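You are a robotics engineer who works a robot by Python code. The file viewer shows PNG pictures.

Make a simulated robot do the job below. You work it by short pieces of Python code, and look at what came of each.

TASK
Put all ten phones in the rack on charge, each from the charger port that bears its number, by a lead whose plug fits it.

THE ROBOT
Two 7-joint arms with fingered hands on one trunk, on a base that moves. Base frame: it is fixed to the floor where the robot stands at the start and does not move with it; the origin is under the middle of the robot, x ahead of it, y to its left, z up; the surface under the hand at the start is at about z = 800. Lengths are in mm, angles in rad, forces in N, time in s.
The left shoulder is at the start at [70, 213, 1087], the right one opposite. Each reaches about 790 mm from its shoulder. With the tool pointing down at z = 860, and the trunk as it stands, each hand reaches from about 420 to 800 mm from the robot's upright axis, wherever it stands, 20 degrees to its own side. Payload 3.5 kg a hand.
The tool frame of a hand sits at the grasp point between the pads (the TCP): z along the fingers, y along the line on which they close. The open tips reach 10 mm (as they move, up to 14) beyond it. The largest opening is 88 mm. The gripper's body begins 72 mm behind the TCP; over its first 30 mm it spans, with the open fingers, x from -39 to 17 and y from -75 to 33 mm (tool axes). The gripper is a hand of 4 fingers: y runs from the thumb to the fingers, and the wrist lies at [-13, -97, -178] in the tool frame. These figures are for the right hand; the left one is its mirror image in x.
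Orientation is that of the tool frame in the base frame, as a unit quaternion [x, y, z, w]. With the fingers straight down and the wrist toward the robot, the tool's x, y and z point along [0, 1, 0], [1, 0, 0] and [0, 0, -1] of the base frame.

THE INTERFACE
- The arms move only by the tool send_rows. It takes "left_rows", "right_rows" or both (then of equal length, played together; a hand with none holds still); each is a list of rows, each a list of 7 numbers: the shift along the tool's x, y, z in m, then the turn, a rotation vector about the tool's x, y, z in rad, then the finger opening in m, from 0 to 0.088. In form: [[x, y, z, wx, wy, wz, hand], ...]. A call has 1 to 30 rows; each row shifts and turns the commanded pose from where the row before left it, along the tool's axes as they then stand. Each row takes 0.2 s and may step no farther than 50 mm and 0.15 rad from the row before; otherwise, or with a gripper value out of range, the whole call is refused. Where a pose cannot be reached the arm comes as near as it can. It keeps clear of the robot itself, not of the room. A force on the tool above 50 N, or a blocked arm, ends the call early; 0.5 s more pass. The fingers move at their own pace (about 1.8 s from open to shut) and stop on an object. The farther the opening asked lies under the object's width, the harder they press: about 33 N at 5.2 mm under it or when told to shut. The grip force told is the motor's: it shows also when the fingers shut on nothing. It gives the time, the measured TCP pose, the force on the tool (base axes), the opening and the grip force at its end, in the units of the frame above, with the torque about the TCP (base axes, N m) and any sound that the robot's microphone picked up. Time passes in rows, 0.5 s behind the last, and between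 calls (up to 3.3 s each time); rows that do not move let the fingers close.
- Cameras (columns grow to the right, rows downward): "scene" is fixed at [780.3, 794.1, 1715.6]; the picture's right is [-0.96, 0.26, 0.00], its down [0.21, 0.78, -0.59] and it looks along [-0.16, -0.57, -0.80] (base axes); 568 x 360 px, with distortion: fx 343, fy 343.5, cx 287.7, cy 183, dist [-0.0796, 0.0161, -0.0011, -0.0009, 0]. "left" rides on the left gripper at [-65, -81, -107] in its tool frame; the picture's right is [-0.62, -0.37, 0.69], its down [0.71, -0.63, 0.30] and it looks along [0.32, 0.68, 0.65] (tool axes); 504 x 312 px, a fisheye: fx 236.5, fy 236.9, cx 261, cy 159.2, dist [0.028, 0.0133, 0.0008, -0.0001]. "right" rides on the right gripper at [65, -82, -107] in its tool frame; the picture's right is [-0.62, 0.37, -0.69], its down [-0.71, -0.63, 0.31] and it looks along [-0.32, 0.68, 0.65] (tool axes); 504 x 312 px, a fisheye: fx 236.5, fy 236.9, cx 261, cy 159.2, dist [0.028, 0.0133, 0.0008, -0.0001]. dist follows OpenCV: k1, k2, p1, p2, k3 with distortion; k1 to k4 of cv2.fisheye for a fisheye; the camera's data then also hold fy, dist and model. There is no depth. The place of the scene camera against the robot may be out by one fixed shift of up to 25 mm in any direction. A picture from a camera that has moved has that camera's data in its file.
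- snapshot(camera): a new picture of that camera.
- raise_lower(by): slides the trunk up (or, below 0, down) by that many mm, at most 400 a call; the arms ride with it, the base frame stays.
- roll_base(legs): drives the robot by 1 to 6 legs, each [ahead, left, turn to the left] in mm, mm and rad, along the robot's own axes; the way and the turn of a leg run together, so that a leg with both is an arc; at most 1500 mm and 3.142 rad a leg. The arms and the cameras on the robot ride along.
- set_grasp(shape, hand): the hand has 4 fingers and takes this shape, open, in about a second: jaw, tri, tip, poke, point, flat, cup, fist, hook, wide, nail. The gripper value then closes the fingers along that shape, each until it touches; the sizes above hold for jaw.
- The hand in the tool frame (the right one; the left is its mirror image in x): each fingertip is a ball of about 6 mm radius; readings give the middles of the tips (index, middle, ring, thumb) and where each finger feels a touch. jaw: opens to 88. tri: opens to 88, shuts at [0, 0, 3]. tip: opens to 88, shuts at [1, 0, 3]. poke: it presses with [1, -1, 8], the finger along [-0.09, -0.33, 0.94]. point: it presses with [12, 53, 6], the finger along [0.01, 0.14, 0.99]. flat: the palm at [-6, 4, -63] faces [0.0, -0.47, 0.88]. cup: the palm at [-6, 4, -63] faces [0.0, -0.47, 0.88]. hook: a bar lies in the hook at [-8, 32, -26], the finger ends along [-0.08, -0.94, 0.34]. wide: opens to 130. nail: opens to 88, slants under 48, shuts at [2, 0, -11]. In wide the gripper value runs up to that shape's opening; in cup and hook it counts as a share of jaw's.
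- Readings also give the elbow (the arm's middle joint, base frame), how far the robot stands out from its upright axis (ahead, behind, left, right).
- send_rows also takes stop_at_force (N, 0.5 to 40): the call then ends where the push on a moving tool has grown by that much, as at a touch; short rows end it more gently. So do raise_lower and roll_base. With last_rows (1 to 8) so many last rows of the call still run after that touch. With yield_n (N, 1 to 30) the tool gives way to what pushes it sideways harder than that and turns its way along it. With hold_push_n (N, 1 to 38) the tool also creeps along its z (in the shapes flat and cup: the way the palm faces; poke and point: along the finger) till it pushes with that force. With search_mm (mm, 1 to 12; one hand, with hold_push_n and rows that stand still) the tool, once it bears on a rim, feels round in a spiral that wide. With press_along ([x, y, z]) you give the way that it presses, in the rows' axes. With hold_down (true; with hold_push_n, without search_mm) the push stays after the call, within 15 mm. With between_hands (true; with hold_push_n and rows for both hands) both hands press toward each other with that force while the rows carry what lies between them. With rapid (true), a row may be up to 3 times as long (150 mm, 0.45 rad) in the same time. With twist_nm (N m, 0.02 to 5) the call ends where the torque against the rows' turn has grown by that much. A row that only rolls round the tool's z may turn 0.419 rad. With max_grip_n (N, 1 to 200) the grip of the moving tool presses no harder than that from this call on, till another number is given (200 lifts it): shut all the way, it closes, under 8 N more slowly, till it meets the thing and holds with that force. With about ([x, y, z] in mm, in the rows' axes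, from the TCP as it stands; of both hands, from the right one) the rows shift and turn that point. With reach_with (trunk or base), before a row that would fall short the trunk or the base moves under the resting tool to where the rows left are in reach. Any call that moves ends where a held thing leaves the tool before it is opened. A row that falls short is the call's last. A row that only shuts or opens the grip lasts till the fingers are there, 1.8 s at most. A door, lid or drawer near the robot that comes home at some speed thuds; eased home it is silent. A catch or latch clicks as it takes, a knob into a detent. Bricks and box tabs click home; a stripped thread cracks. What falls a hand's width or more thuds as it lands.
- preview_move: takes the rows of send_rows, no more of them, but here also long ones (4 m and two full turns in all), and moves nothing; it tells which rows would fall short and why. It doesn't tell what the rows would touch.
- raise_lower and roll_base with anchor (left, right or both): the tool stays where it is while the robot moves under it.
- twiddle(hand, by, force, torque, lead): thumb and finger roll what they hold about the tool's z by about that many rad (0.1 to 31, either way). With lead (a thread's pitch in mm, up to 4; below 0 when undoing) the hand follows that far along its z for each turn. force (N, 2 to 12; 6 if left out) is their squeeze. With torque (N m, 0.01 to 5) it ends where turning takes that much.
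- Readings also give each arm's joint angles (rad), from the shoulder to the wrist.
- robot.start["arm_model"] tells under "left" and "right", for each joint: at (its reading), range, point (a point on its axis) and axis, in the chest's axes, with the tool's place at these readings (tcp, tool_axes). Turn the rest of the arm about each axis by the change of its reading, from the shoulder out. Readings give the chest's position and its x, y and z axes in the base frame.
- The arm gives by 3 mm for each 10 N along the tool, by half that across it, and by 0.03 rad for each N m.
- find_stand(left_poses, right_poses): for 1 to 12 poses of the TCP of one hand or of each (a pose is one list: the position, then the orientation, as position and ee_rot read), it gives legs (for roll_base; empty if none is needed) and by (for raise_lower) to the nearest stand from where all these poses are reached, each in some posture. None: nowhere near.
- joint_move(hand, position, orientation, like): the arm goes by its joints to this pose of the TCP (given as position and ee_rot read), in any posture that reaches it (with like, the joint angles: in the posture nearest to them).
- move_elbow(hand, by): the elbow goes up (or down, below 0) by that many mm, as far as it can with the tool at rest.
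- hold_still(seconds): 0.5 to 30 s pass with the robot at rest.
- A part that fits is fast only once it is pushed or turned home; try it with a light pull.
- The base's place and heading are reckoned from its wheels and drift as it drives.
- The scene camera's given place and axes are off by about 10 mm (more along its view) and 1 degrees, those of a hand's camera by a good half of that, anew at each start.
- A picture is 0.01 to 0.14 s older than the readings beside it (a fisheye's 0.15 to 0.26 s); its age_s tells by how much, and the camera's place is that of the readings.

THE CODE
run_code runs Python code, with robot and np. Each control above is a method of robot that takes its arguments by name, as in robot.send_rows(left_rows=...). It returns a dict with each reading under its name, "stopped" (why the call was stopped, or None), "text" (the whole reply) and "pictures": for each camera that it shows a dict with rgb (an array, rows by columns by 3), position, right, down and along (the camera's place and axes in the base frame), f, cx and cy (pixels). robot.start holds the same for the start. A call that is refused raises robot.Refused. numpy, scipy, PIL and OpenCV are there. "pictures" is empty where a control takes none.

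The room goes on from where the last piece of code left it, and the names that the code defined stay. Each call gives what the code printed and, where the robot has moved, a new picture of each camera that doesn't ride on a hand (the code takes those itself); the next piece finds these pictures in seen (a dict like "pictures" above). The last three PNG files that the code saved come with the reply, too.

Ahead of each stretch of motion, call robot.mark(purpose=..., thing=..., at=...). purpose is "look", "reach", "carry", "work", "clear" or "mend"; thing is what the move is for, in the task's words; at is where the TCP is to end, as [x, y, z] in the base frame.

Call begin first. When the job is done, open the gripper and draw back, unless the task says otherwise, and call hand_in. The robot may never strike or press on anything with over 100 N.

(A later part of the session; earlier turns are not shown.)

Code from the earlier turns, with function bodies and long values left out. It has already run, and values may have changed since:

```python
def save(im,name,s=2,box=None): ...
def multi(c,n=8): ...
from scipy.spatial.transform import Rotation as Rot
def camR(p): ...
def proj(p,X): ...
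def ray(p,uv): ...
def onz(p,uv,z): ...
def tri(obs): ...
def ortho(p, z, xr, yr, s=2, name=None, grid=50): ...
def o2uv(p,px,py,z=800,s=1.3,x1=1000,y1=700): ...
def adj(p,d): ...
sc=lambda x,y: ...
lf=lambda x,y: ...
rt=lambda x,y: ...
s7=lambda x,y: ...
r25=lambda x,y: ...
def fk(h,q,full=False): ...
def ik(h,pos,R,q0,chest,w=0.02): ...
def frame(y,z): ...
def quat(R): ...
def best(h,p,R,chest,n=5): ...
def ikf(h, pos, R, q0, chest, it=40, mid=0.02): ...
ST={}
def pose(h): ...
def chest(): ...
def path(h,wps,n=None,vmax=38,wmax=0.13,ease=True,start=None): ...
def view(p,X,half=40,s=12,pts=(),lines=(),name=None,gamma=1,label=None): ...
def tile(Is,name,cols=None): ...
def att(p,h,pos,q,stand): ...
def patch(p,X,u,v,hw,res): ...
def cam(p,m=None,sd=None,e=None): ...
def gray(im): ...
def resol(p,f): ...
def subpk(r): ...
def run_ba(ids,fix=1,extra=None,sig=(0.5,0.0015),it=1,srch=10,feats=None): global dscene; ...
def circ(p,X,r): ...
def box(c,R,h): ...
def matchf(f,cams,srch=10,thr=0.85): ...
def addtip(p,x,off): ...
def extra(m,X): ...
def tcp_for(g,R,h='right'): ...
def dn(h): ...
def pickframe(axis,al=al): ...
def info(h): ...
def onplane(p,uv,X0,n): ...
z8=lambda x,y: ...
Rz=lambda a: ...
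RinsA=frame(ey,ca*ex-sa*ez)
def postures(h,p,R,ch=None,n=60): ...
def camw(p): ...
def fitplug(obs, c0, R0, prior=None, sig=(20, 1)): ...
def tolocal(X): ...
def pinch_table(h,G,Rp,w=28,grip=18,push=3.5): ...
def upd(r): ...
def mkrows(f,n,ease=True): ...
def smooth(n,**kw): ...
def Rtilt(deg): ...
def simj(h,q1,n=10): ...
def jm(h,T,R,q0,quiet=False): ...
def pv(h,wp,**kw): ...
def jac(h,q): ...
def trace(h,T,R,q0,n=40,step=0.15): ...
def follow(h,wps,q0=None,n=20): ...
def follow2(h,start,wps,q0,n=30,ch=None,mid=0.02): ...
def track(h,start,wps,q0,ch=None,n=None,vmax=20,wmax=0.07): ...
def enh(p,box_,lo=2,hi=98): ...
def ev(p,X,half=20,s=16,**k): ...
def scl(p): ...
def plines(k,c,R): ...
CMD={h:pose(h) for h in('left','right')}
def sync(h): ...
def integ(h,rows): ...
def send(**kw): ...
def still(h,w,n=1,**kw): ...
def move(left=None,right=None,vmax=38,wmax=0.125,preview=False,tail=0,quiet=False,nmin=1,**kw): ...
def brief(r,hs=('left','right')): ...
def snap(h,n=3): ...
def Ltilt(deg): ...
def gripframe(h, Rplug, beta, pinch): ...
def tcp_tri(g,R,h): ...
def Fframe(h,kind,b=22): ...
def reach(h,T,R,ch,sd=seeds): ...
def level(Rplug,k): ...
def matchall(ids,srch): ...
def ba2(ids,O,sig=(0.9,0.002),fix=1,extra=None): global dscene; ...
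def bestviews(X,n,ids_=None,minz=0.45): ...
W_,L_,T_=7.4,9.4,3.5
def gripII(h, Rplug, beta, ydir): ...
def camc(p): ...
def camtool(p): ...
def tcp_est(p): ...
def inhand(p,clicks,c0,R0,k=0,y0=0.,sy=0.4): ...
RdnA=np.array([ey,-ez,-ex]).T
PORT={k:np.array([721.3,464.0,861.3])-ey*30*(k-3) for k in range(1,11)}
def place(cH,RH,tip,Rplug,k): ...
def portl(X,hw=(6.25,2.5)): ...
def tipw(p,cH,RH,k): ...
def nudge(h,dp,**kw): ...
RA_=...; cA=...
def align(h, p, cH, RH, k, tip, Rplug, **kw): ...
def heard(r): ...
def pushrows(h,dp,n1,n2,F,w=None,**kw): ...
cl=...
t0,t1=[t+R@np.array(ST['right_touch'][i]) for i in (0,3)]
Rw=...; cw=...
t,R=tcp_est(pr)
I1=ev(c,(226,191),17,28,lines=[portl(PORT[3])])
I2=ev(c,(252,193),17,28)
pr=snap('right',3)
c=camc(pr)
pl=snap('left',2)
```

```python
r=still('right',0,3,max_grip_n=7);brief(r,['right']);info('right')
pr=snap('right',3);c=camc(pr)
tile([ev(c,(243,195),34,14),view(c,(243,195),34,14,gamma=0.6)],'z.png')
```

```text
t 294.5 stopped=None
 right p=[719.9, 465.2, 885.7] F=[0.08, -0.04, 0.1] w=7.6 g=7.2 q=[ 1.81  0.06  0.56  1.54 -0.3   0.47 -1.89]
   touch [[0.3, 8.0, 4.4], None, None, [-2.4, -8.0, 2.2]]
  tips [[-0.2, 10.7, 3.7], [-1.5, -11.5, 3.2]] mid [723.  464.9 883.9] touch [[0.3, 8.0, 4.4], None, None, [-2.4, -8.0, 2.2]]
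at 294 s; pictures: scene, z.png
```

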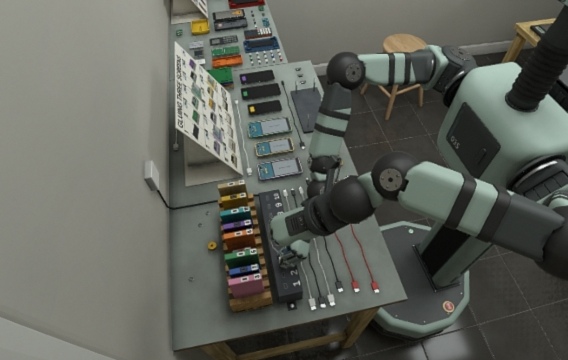

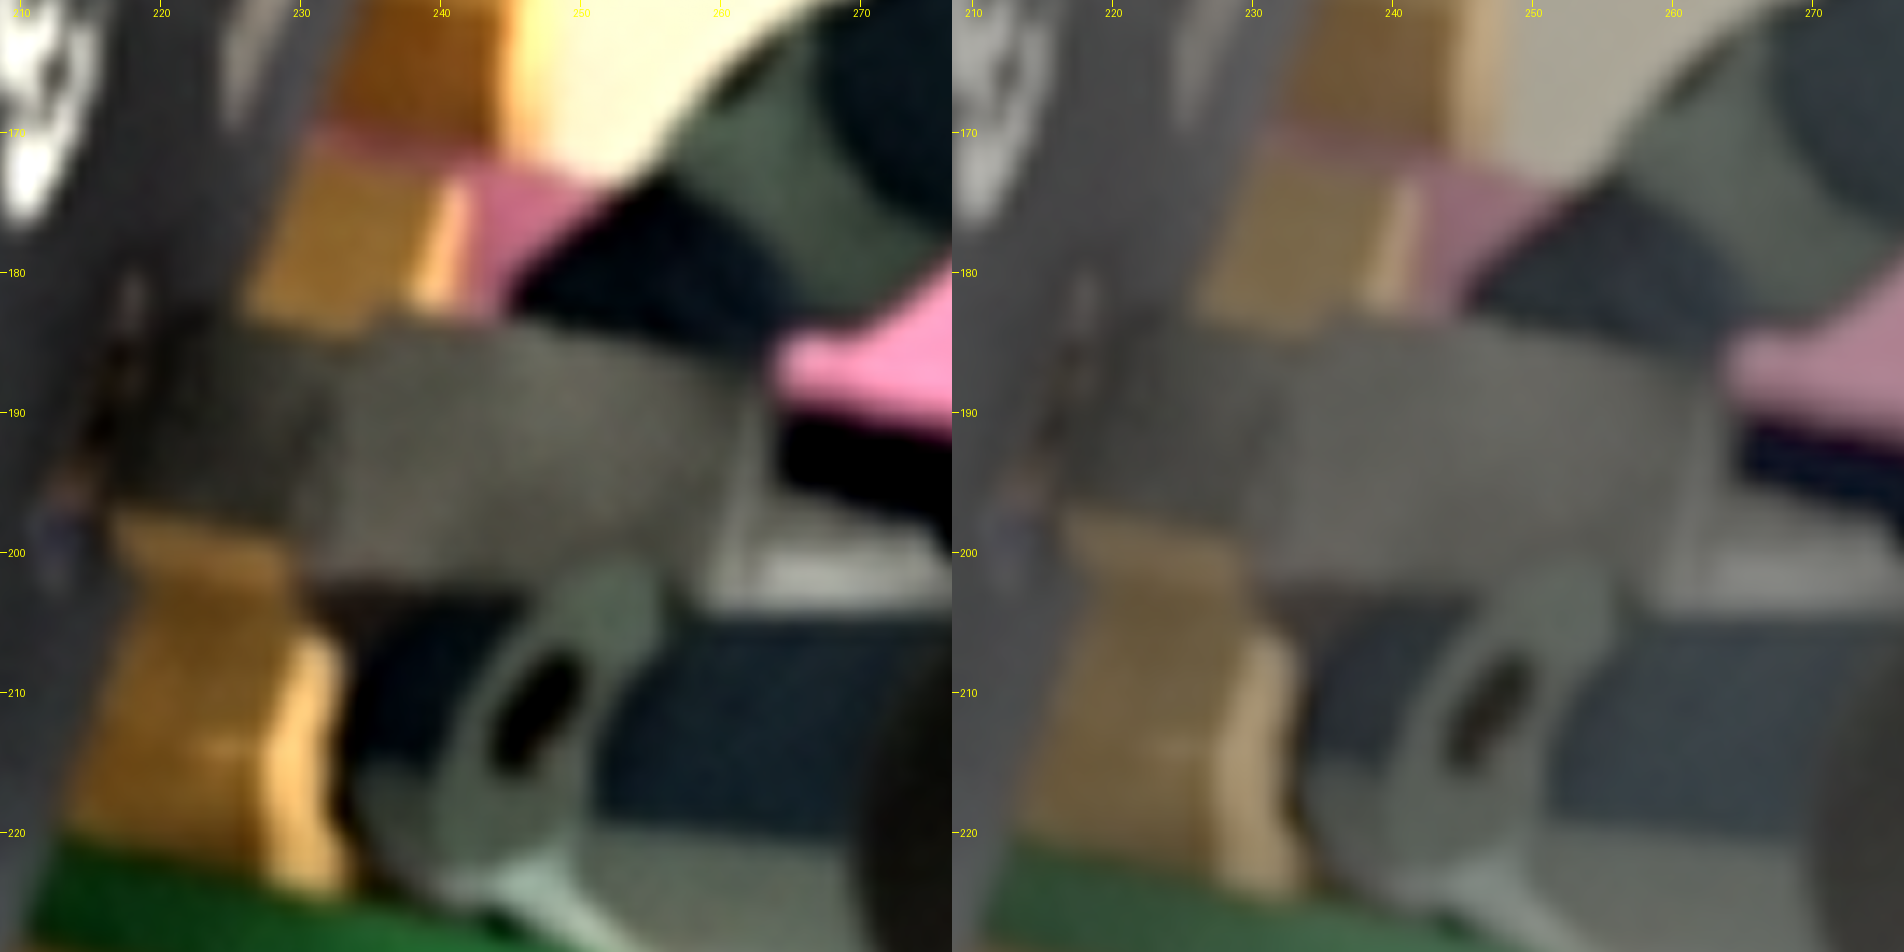

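```python
pr=snap('right',8);q=camtool(pr);c=camc(pr)
cl=[((W_,L_,T_),(235.3,182.2)),((-W_,L_,T_),(229.6,201.3)),((W_,-L_,T_),(262.8,186.7)),((6,18.5,2.25),(222,182.3)),((-6,18.5,2.25),(216.3,197)),((-6,18.5,-2.25),(216.8,201))]
cA,RA_=fitplug([(q,x,u) for x,u in cl],cA,RA_,prior=lambda c,R:np.r_[(c[1]+0.3)/0.4,(R[[0,2],0]-[0.08,0.04])/0.1],sig=(20,0.5))
print(cA,RA_)
tw,Rw=tipw(pr,cA,RA_,'A');print(tw-PORT[3],np.degrees(Rot.from_matrix(Rw@RdnA.T).as_rotvec()))
tile([ev(q,(236,193),30,16,lines=plines('A',cA,RA_)),ev(c,(220,192),15,32,lines=[portl(PORT[3])])],'z.png')
```

```text
res px [-0.1 -0.2 -0.3 -0.4  0.6  0.3 -0.4  0.1 -0.1  0.3  0.3 -0. ]
[ 0.688 -0.099  3.284] [[ 0.198  0.68   0.706]
 [ 0.978 -0.186 -0.094]
 [ 0.067  0.709 -0.702]]
[1.941 1.199 2.914] [-0.611 -2.879  2.516]
at 294 s; pictures: z.png
```

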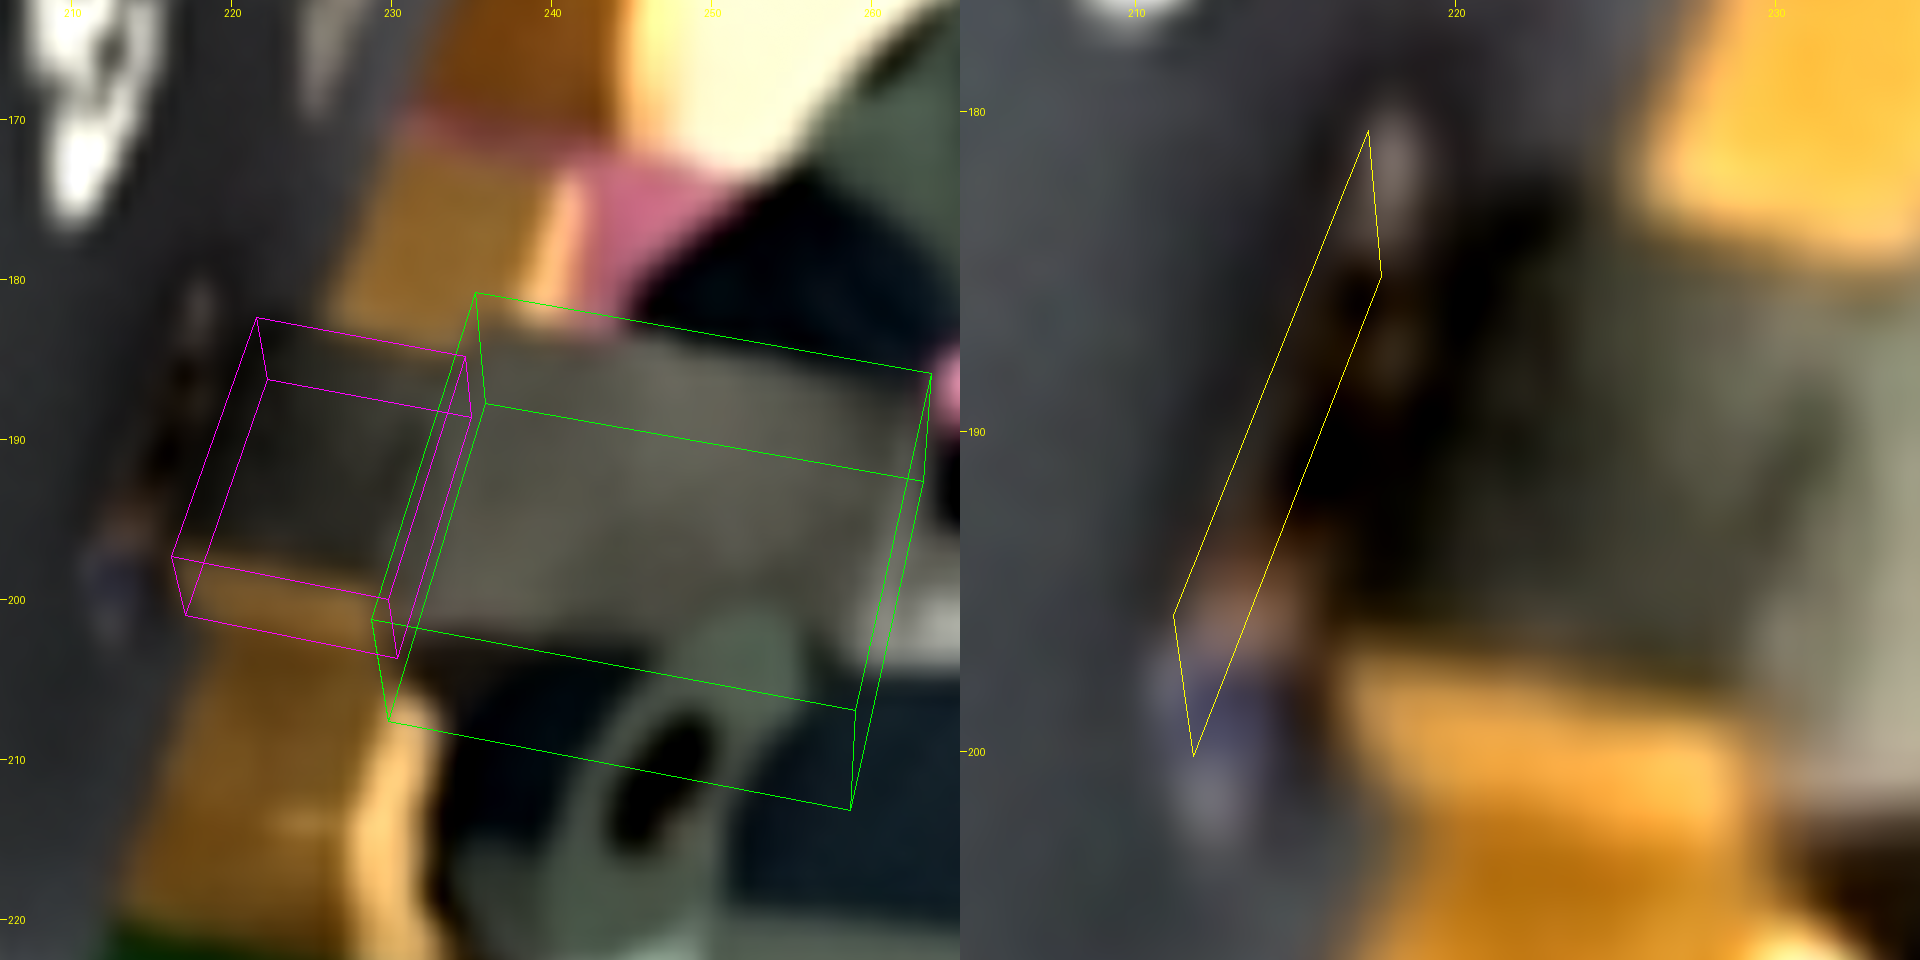

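```python
t,R=tcp_est(pr);T,Rt=place(cA,RA_,PORT[3]+[0.5,-0.4,1.5],RdnA,'A');D=Rt@R.T;c0,R0=CMD['right']
P1=c0+(T-t)
r=move(right=(P1,D@R0,0),nmin=3,quiet=True,max_grip_n=9)
r=nudge('right',[0,0,-7],stop_at_force=3.5,nmin=3)
pr=snap('right',4);c=camc(pr);tw,Rw=tipw(pr,cA,RA_,'A');print(tw-PORT[3]);info('right')
cw=PORT[3]+[0,0,18.5-2]
tile([ev(c,PORT[3]+[0,0,12],30,14,lines=[portl(PORT[3])]+plines('A',cw,RdnA)),view(c,PORT[3]+[0,0,12],30,14,gamma=0.55)],'z.png')
```

```text
t 296.8 stopped=stopped in row 3 (right hand): the force on the tool changed by as much as was asked; the commanded pose now lies on the row's line, as far along as the tool got
 right p=[720.8, 464.3, 880.4] F=[0.7, 0.5, 1.2] w=6.7 g=9.1 q=[ 1.81  0.06  0.59  1.53 -0.24  0.47 -1.82]
   touch [[1.4, 8.5, 3.7], None, None, [-3.0, -6.4, 3.0]]
  err right [ 0.3 -1.4  0.6] [-0.2  0.1  0.3]
[ 1.046  0.276 -2.759]
  tips [[1.8, 11.3, 4.1], [-3.6, -10.2, 1.5]] mid [723.5 464.8 879.1] touch [[1.4, 8.5, 3.7], None, None, [-3.0, -6.4, 3.0]]
at 299 s; pictures: scene, z.png
```

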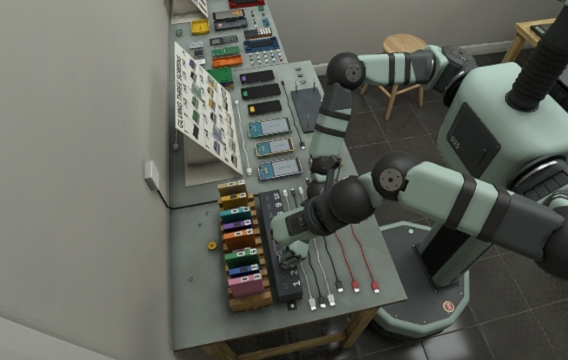

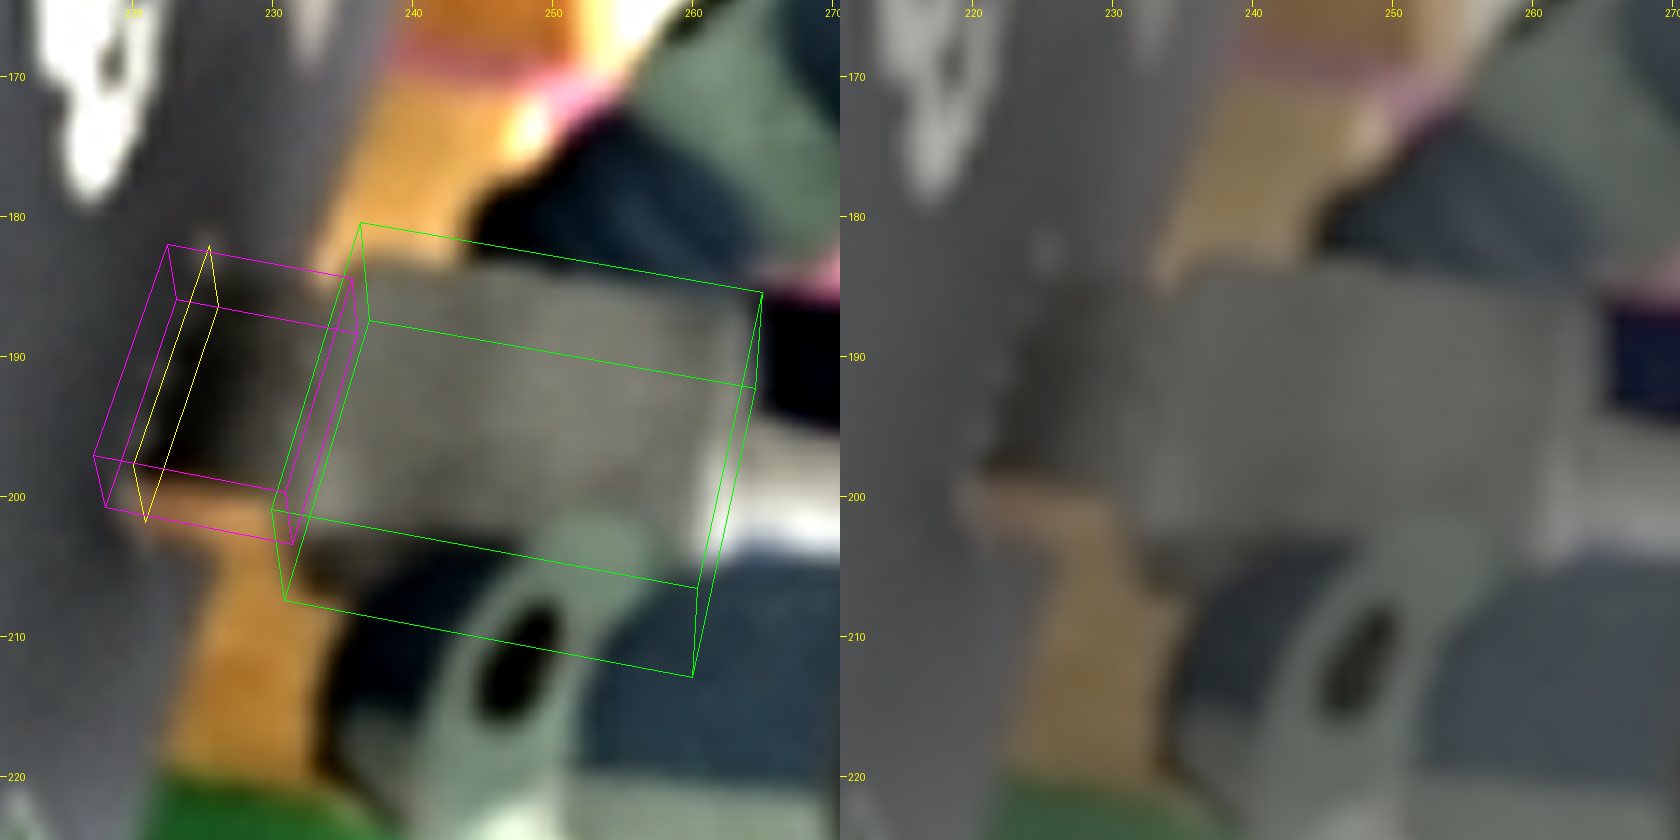

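```python
r=pushrows('right',[0,0,0],0,5,6,max_grip_n=10)
pr=snap('right',3);c=camc(pr);tw,Rw=tipw(pr,cA,RA_,'A');print(tw-PORT[3]);info('right')
cw=PORT[3]+[0,0,18.5-2]
tile([ev(c,PORT[3]+[0,0,12],30,14,lines=[portl(PORT[3])]+plines('A',cw,RdnA)),view(c,PORT[3]+[0,0,12],30,14,gamma=0.55)],'z.png')
```

```text
t 300.2 stopped=None
 right p=[719.8, 465.0, 880.7] F=[-0.22, 0.17, 3.47] w=5.4 g=10.1 q=[ 1.8   0.06  0.58  1.52 -0.25  0.47 -1.82]
   touch [[-0.4, 7.9, 3.8], None, None, [-3.3, -7.5, 3.1]]
[ 0.866  0.786 -2.848]
  tips [[-0.2, 11.3, 3.8], [-3.7, -11.0, 2.1]] mid [723.3 464.8 880. ] touch [[-0.4, 7.9, 3.8], None, None, [-3.3, -7.5, 3.1]]
at 300 s; pictures: scene, z.png
```

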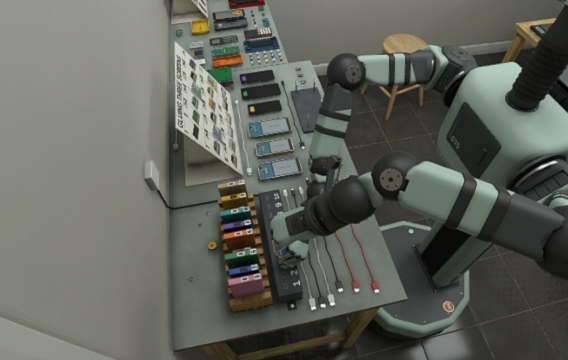

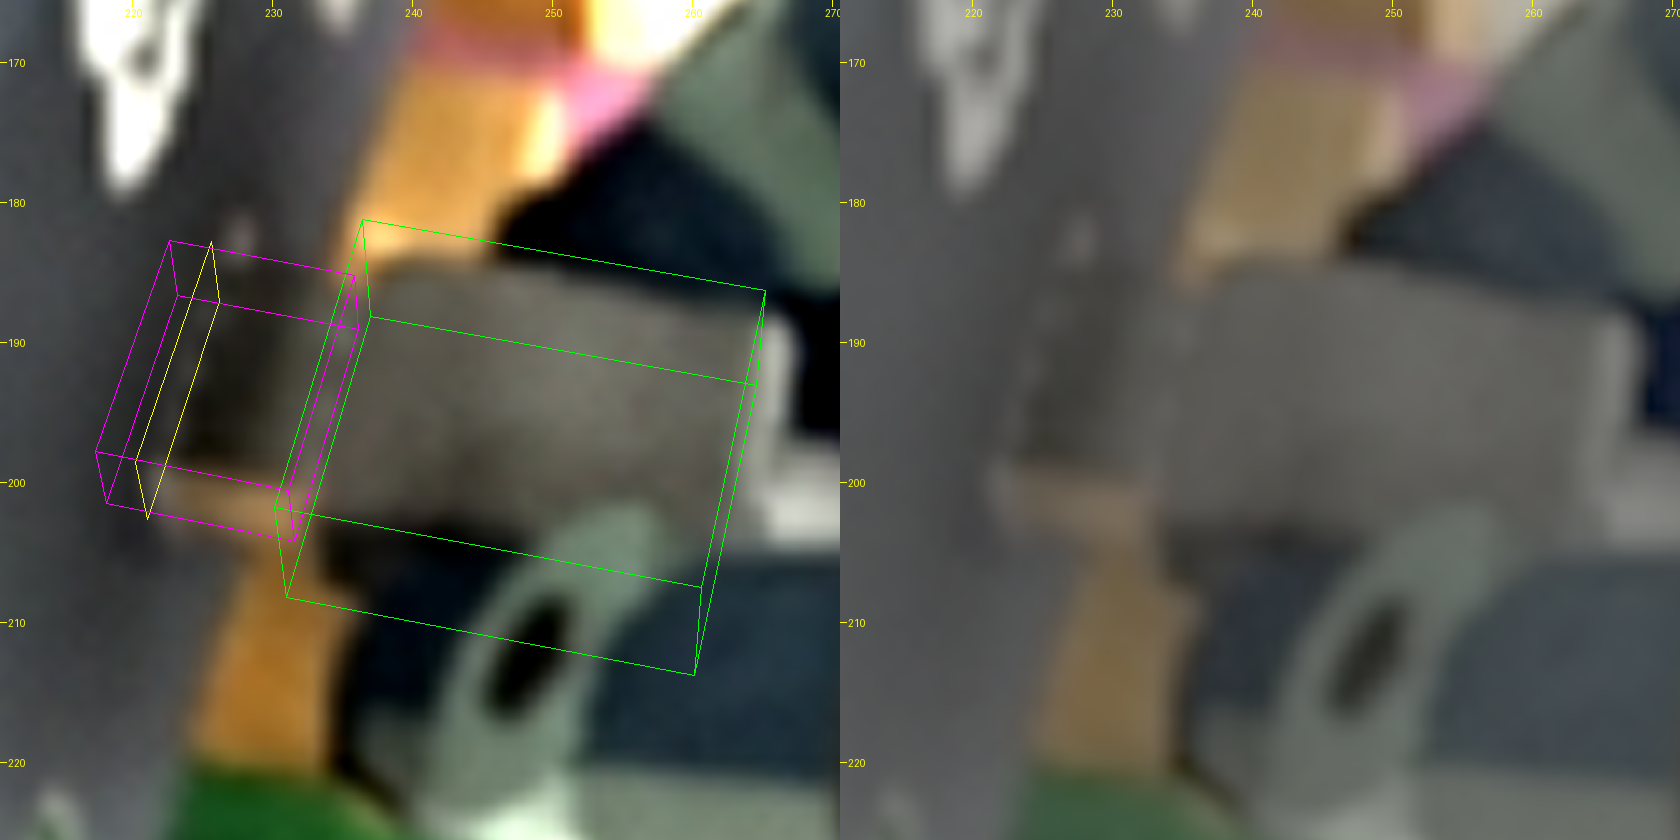

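```python
r=pushrows('right',[-1,-1,0],3,4,17,max_grip_n=20)
pr=snap('right',3);c=camc(pr);info('right')
cw=PORT[3]+[0,0,9.5]
tile([ev(c,PORT[3]+[0,0,12],30,14,lines=[portl(PORT[3])]+plines('A',cw,RdnA)),view(c,PORT[3]+[0,0,12],30,14,gamma=0.55)],'z.png')
```

```text
t 302.1 stopped=None
 right p=[718.5, 465.0, 872.9] F=[-0.25, 2.09, 13.35] w=5.0 g=20.0 q=[ 1.77  0.05  0.57  1.5  -0.27  0.48 -1.83]
   touch [[-0.4, 8.8, 3.8], None, None, [-8.0, -5.7, 0.6]]
  tips [[1.3, 11.1, 4.1], [-8.9, -8.3, 0.2]] mid [722.8 465.6 874.3] touch [[-0.4, 8.8, 3.8], None, None, [-8.0, -5.7, 0.6]]
at 304 s; pictures: scene, z.png
```

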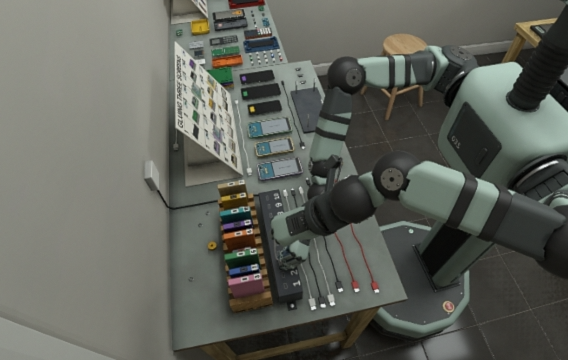

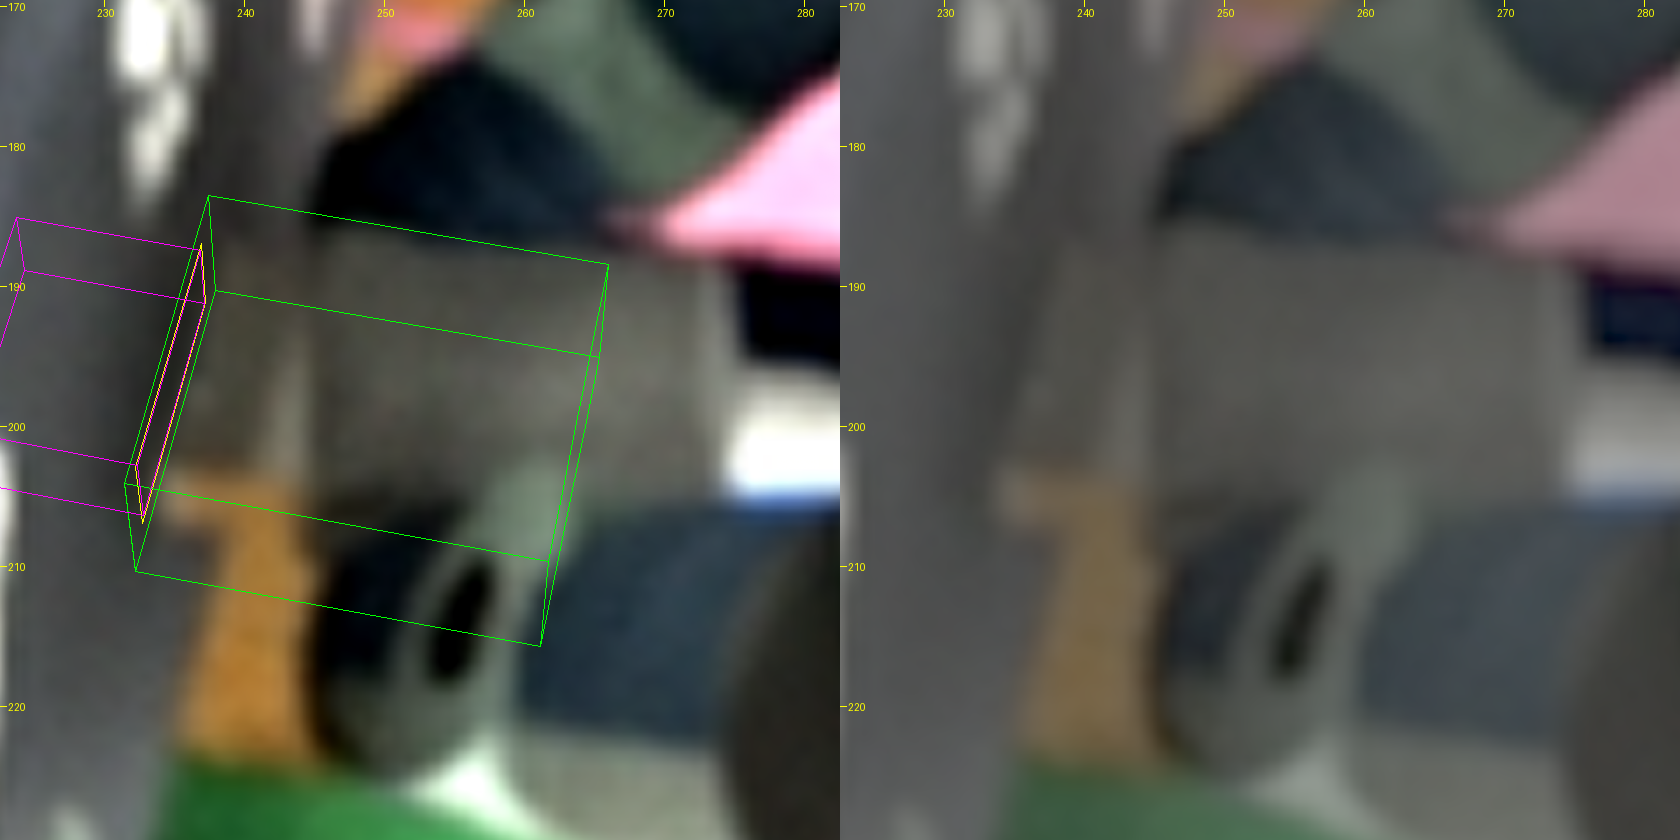

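```python
r=pushrows('right',[0,0,0],0,7,2,max_grip_n=6)
print(ST['right_contact_force'])
pr=snap('right',3);c=camc(pr);info('right')
cw=PORT[3]+[0,0,18.5-2.5]
tile([ev(c,PORT[3]+[0,0,15],32,14,lines=[portl(PORT[3])]+plines('A',cw,RdnA)),view(c,PORT[3]+[0,0,15],32,14,gamma=0.55)],'z.png')
```

```text
t 307.9 stopped=None
 right p=[718.6, 462.8, 875.4] F=[0.75, 0.62, 5.68] w=5.4 g=5.5 q=[ 1.8   0.05  0.57  1.52 -0.26  0.47 -1.82]
   touch [[-0.2, 8.8, 4.3], None, None, [-4.5, -7.0, 3.5]]
[1.3, 1.0, 2.0]
  tips [[0.3, 11.4, 4.5], [-4.9, -11.4, 3.6]] mid [723.1 462.5 874.1] touch [[-0.2, 8.8, 4.3], None, None, [-4.5, -7.0, 3.5]]
at 308 s; pictures: scene, z.png
```

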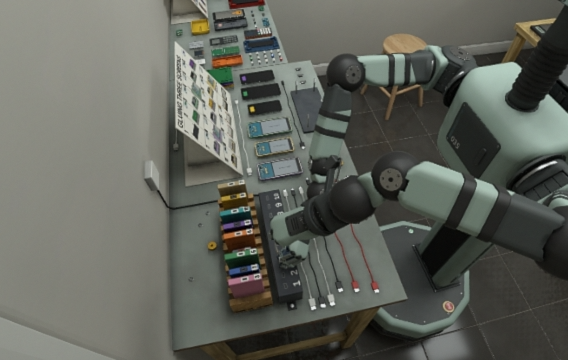

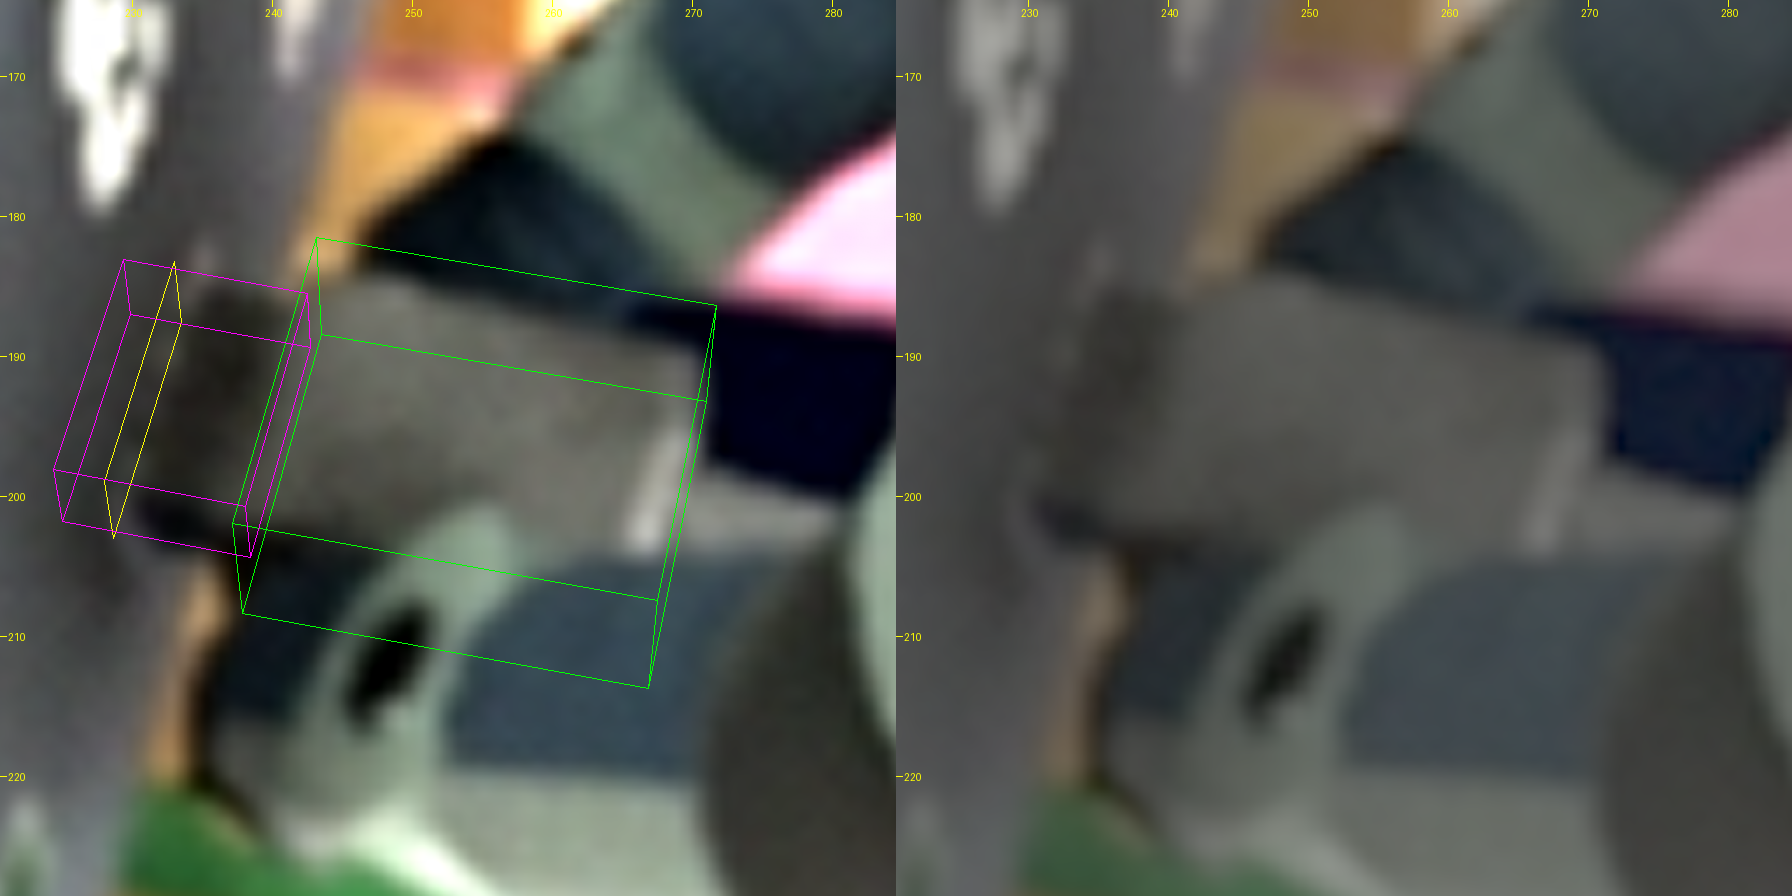

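```python
g=PORT[3]+[0.6,-0.3,32.5]
T=tcp_for(g,RinsA)
r=move(right=(CMD['right'][0]+[0,0,1],CMD['right'][1],21),nmin=2,quiet=True)
r=move(right=(T,RinsA,21),nmin=4,quiet=True)
pr=snap('right',2);I0=view(camc(pr),PORT[3]+[0,0,22],36,12,gamma=0.6,lines=[portl(PORT[3])])
r=still('right',6,2,max_grip_n=4);brief(r,['right']);info('right')
pr=snap('right',3);c=camc(pr)
tile([I0,view(c,PORT[3]+[0,0,22],36,12,gamma=0.6,lines=[portl(PORT[3])]+plines('A',PORT[3]+[0,0,14.5],RdnA))],'z.png')
```

```text
t 312.3 stopped=None
 right p=[720.3, 464.0, 894.6] F=[0.07, -0.03, 0.03] w=5.0 g=0.1 q=[ 1.92 -0.02  0.56  1.54 -0.1   0.37 -1.8 ]
  tips [[0.3, 9.2, 3.2], [-0.2, -9.6, 2.9]] mid [722.5 463.7 892.4] touch None
at 312 s; pictures: scene, z.png
```

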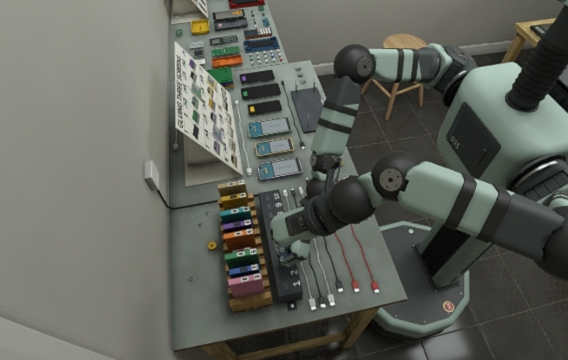

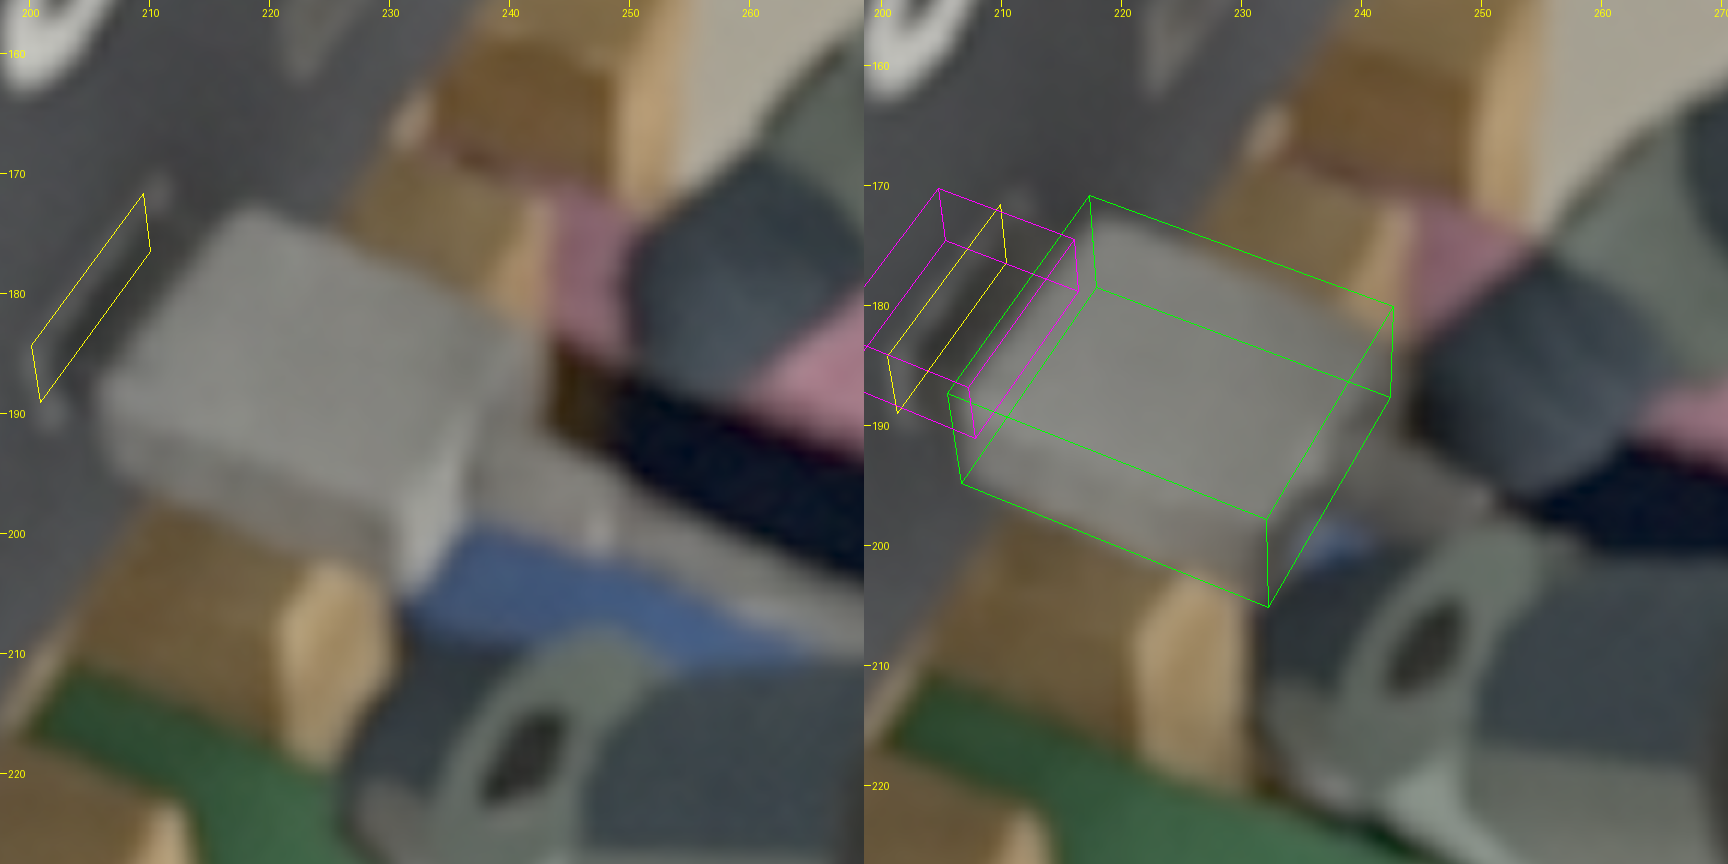

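```python
r=still('right',0,1,max_grip_n=9)
r=pushrows('right',[-0.5,-1,0],4,6,17)
pr=snap('right',3);c=camc(pr);info('right')
tile([view(c,PORT[3]+[0,0,18],36,12,gamma=0.6,lines=[portl(PORT[3])]+plines('A',PORT[3]+[0,0,9.5],RdnA))],'z.png')
```

```text
t 315.7 stopped=None
 right p=[721.0, 465.5, 888.9] F=[0.43, 1.74, 13.22] w=0.1 g=8.5 q=[ 1.89 -0.02  0.55  1.51 -0.13  0.38 -1.82]
   touch [[2.5, 3.9, 4.0], None, None, [-1.8, -3.2, -0.2]]
 heard: snap
  tips [[0.9, 4.1, 4.5], [-3.2, -6.0, 3.1]] mid [724.5 464.4 887.1] touch [[2.5, 3.9, 4.0], None, None, [-1.8, -3.2, -0.2]]
at 318 s; pictures: scene, z.png
```

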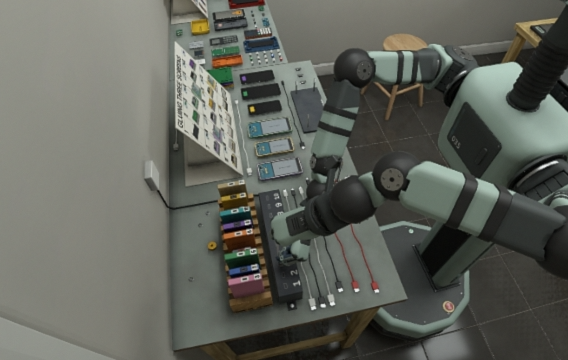

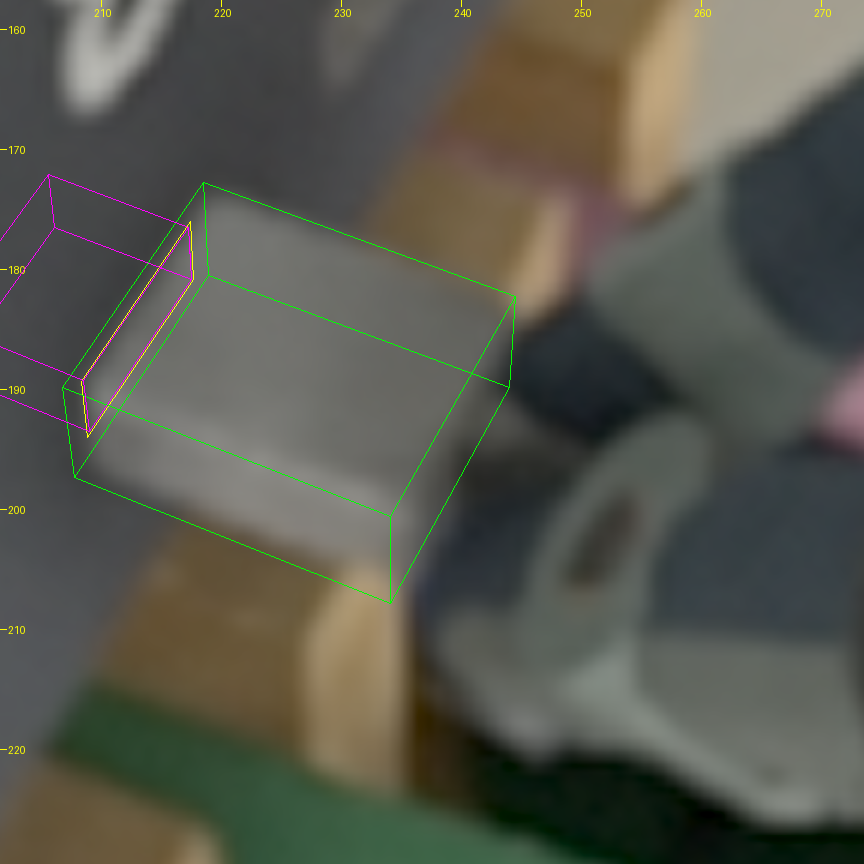

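```python
robot.mark(purpose='clear',thing='white lead at port 3',at=[690,462,905])
p,R=CMD['right']
r=move(right=(p+[0,0,7],R,24),nmin=2,quiet=True,max_grip_n=9)
r=move(right=(p+[-32,-2,25],R,24),nmin=4,quiet=True);sync('right');brief(r)
pr=snap('right',4);c=camc(pr)
view(c,PORT[3]+[0,0,18],36,12,gamma=0.6,lines=[portl(PORT[3])]+plines('A',PORT[3]+[0,0,9.5],RdnA),name='z.png');save(pr,'r.png',3)
```

```text
t 321.8 stopped=None
 left p=[706.2, 504.9, 1115.3] F=[-0.9, 0.1, 0.2] w=3.3 g=13.8 q=[ 2.32  0.47  1.02  1.53  0.89 -0.27 -0.32]
   touch [[-2.9, -1.1, 0.9], [4.7, 8.9, 4.0], None, [-1.2, -1.8, 2.0]]
 right p=[688.5, 462.6, 903.8] F=[-0.2, -0.7, 1.1] w=26.7 g=0.1 q=[ 1.99 -0.01  0.57  1.7  -0.08  0.46 -1.78]
at 324 s; pictures: scene, z.png, r.png
```

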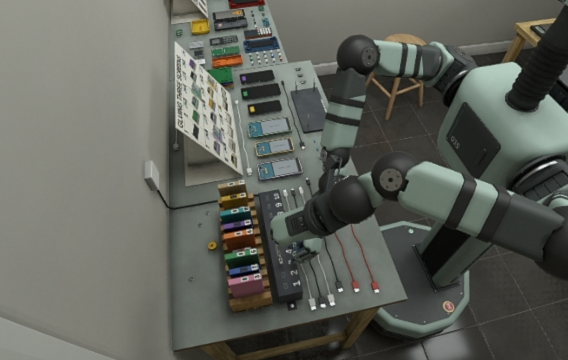

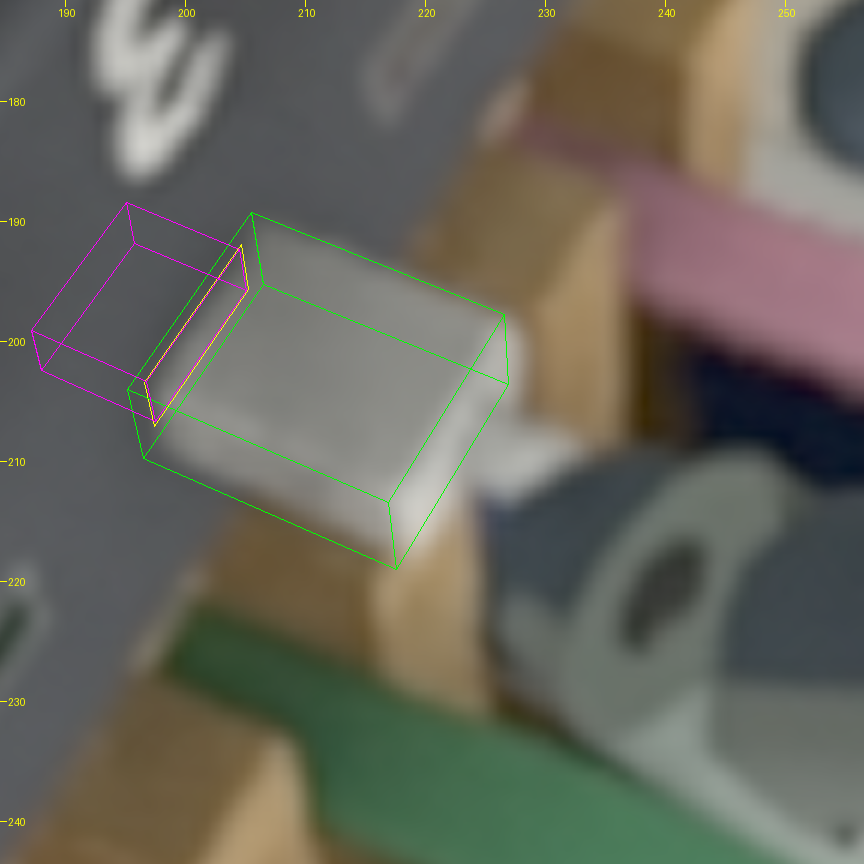

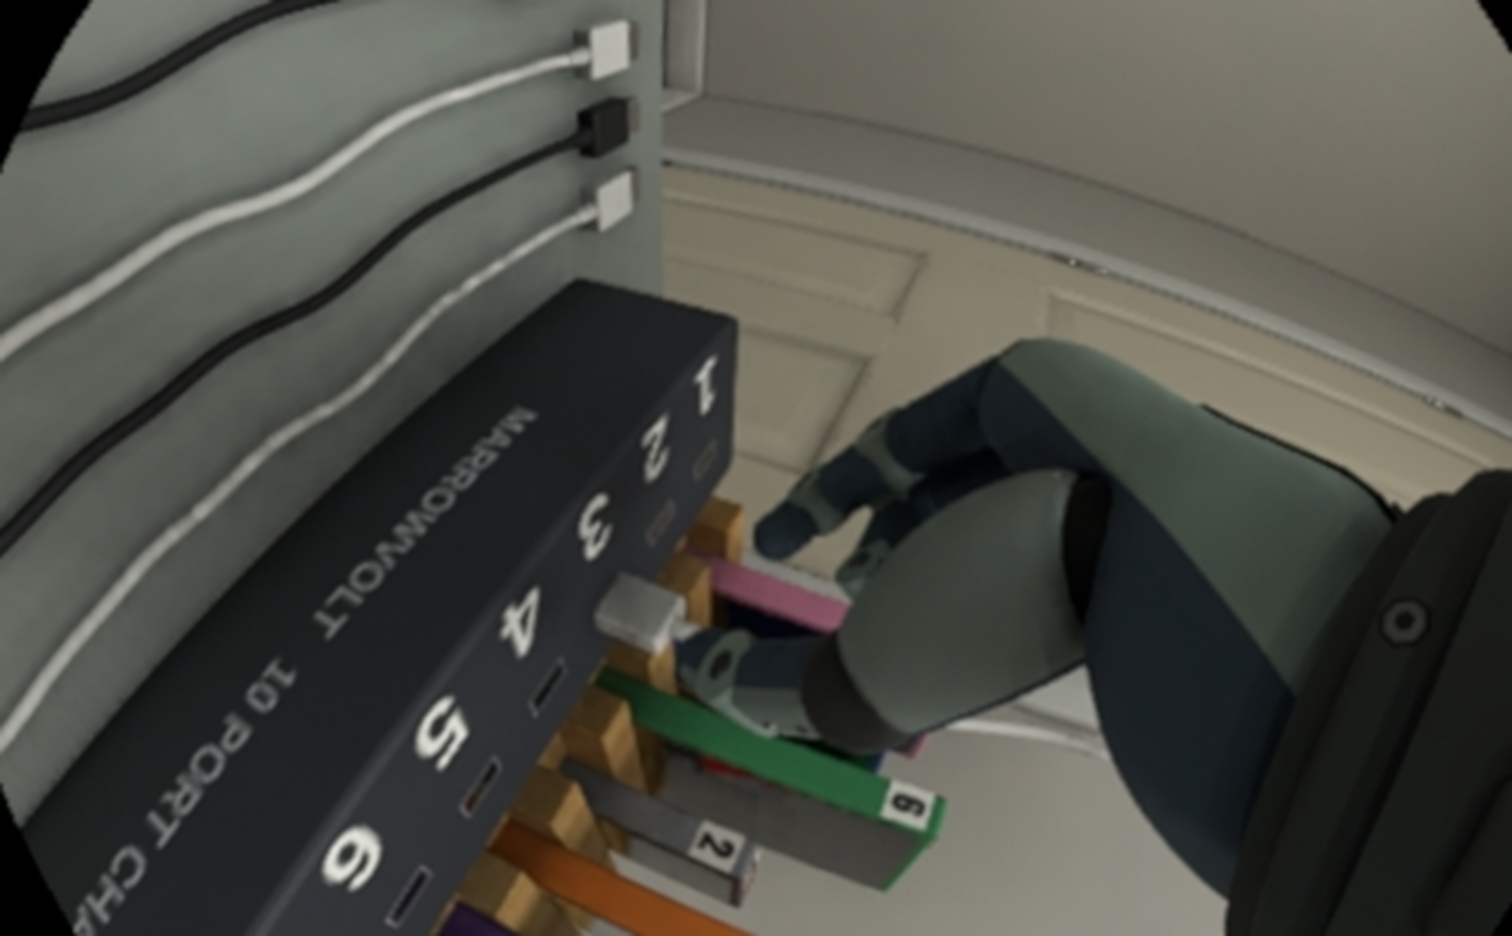

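```python
from matplotlib.path import Path as MPath
```

```text
Traceback (most recent call last):
  File "code136", line 1, in <module>
    from matplotlib.path import Path as MPath
ModuleNotFoundError: No module named 'matplotlib'
at 324 s; pictures: none, as the robot has not moved
```

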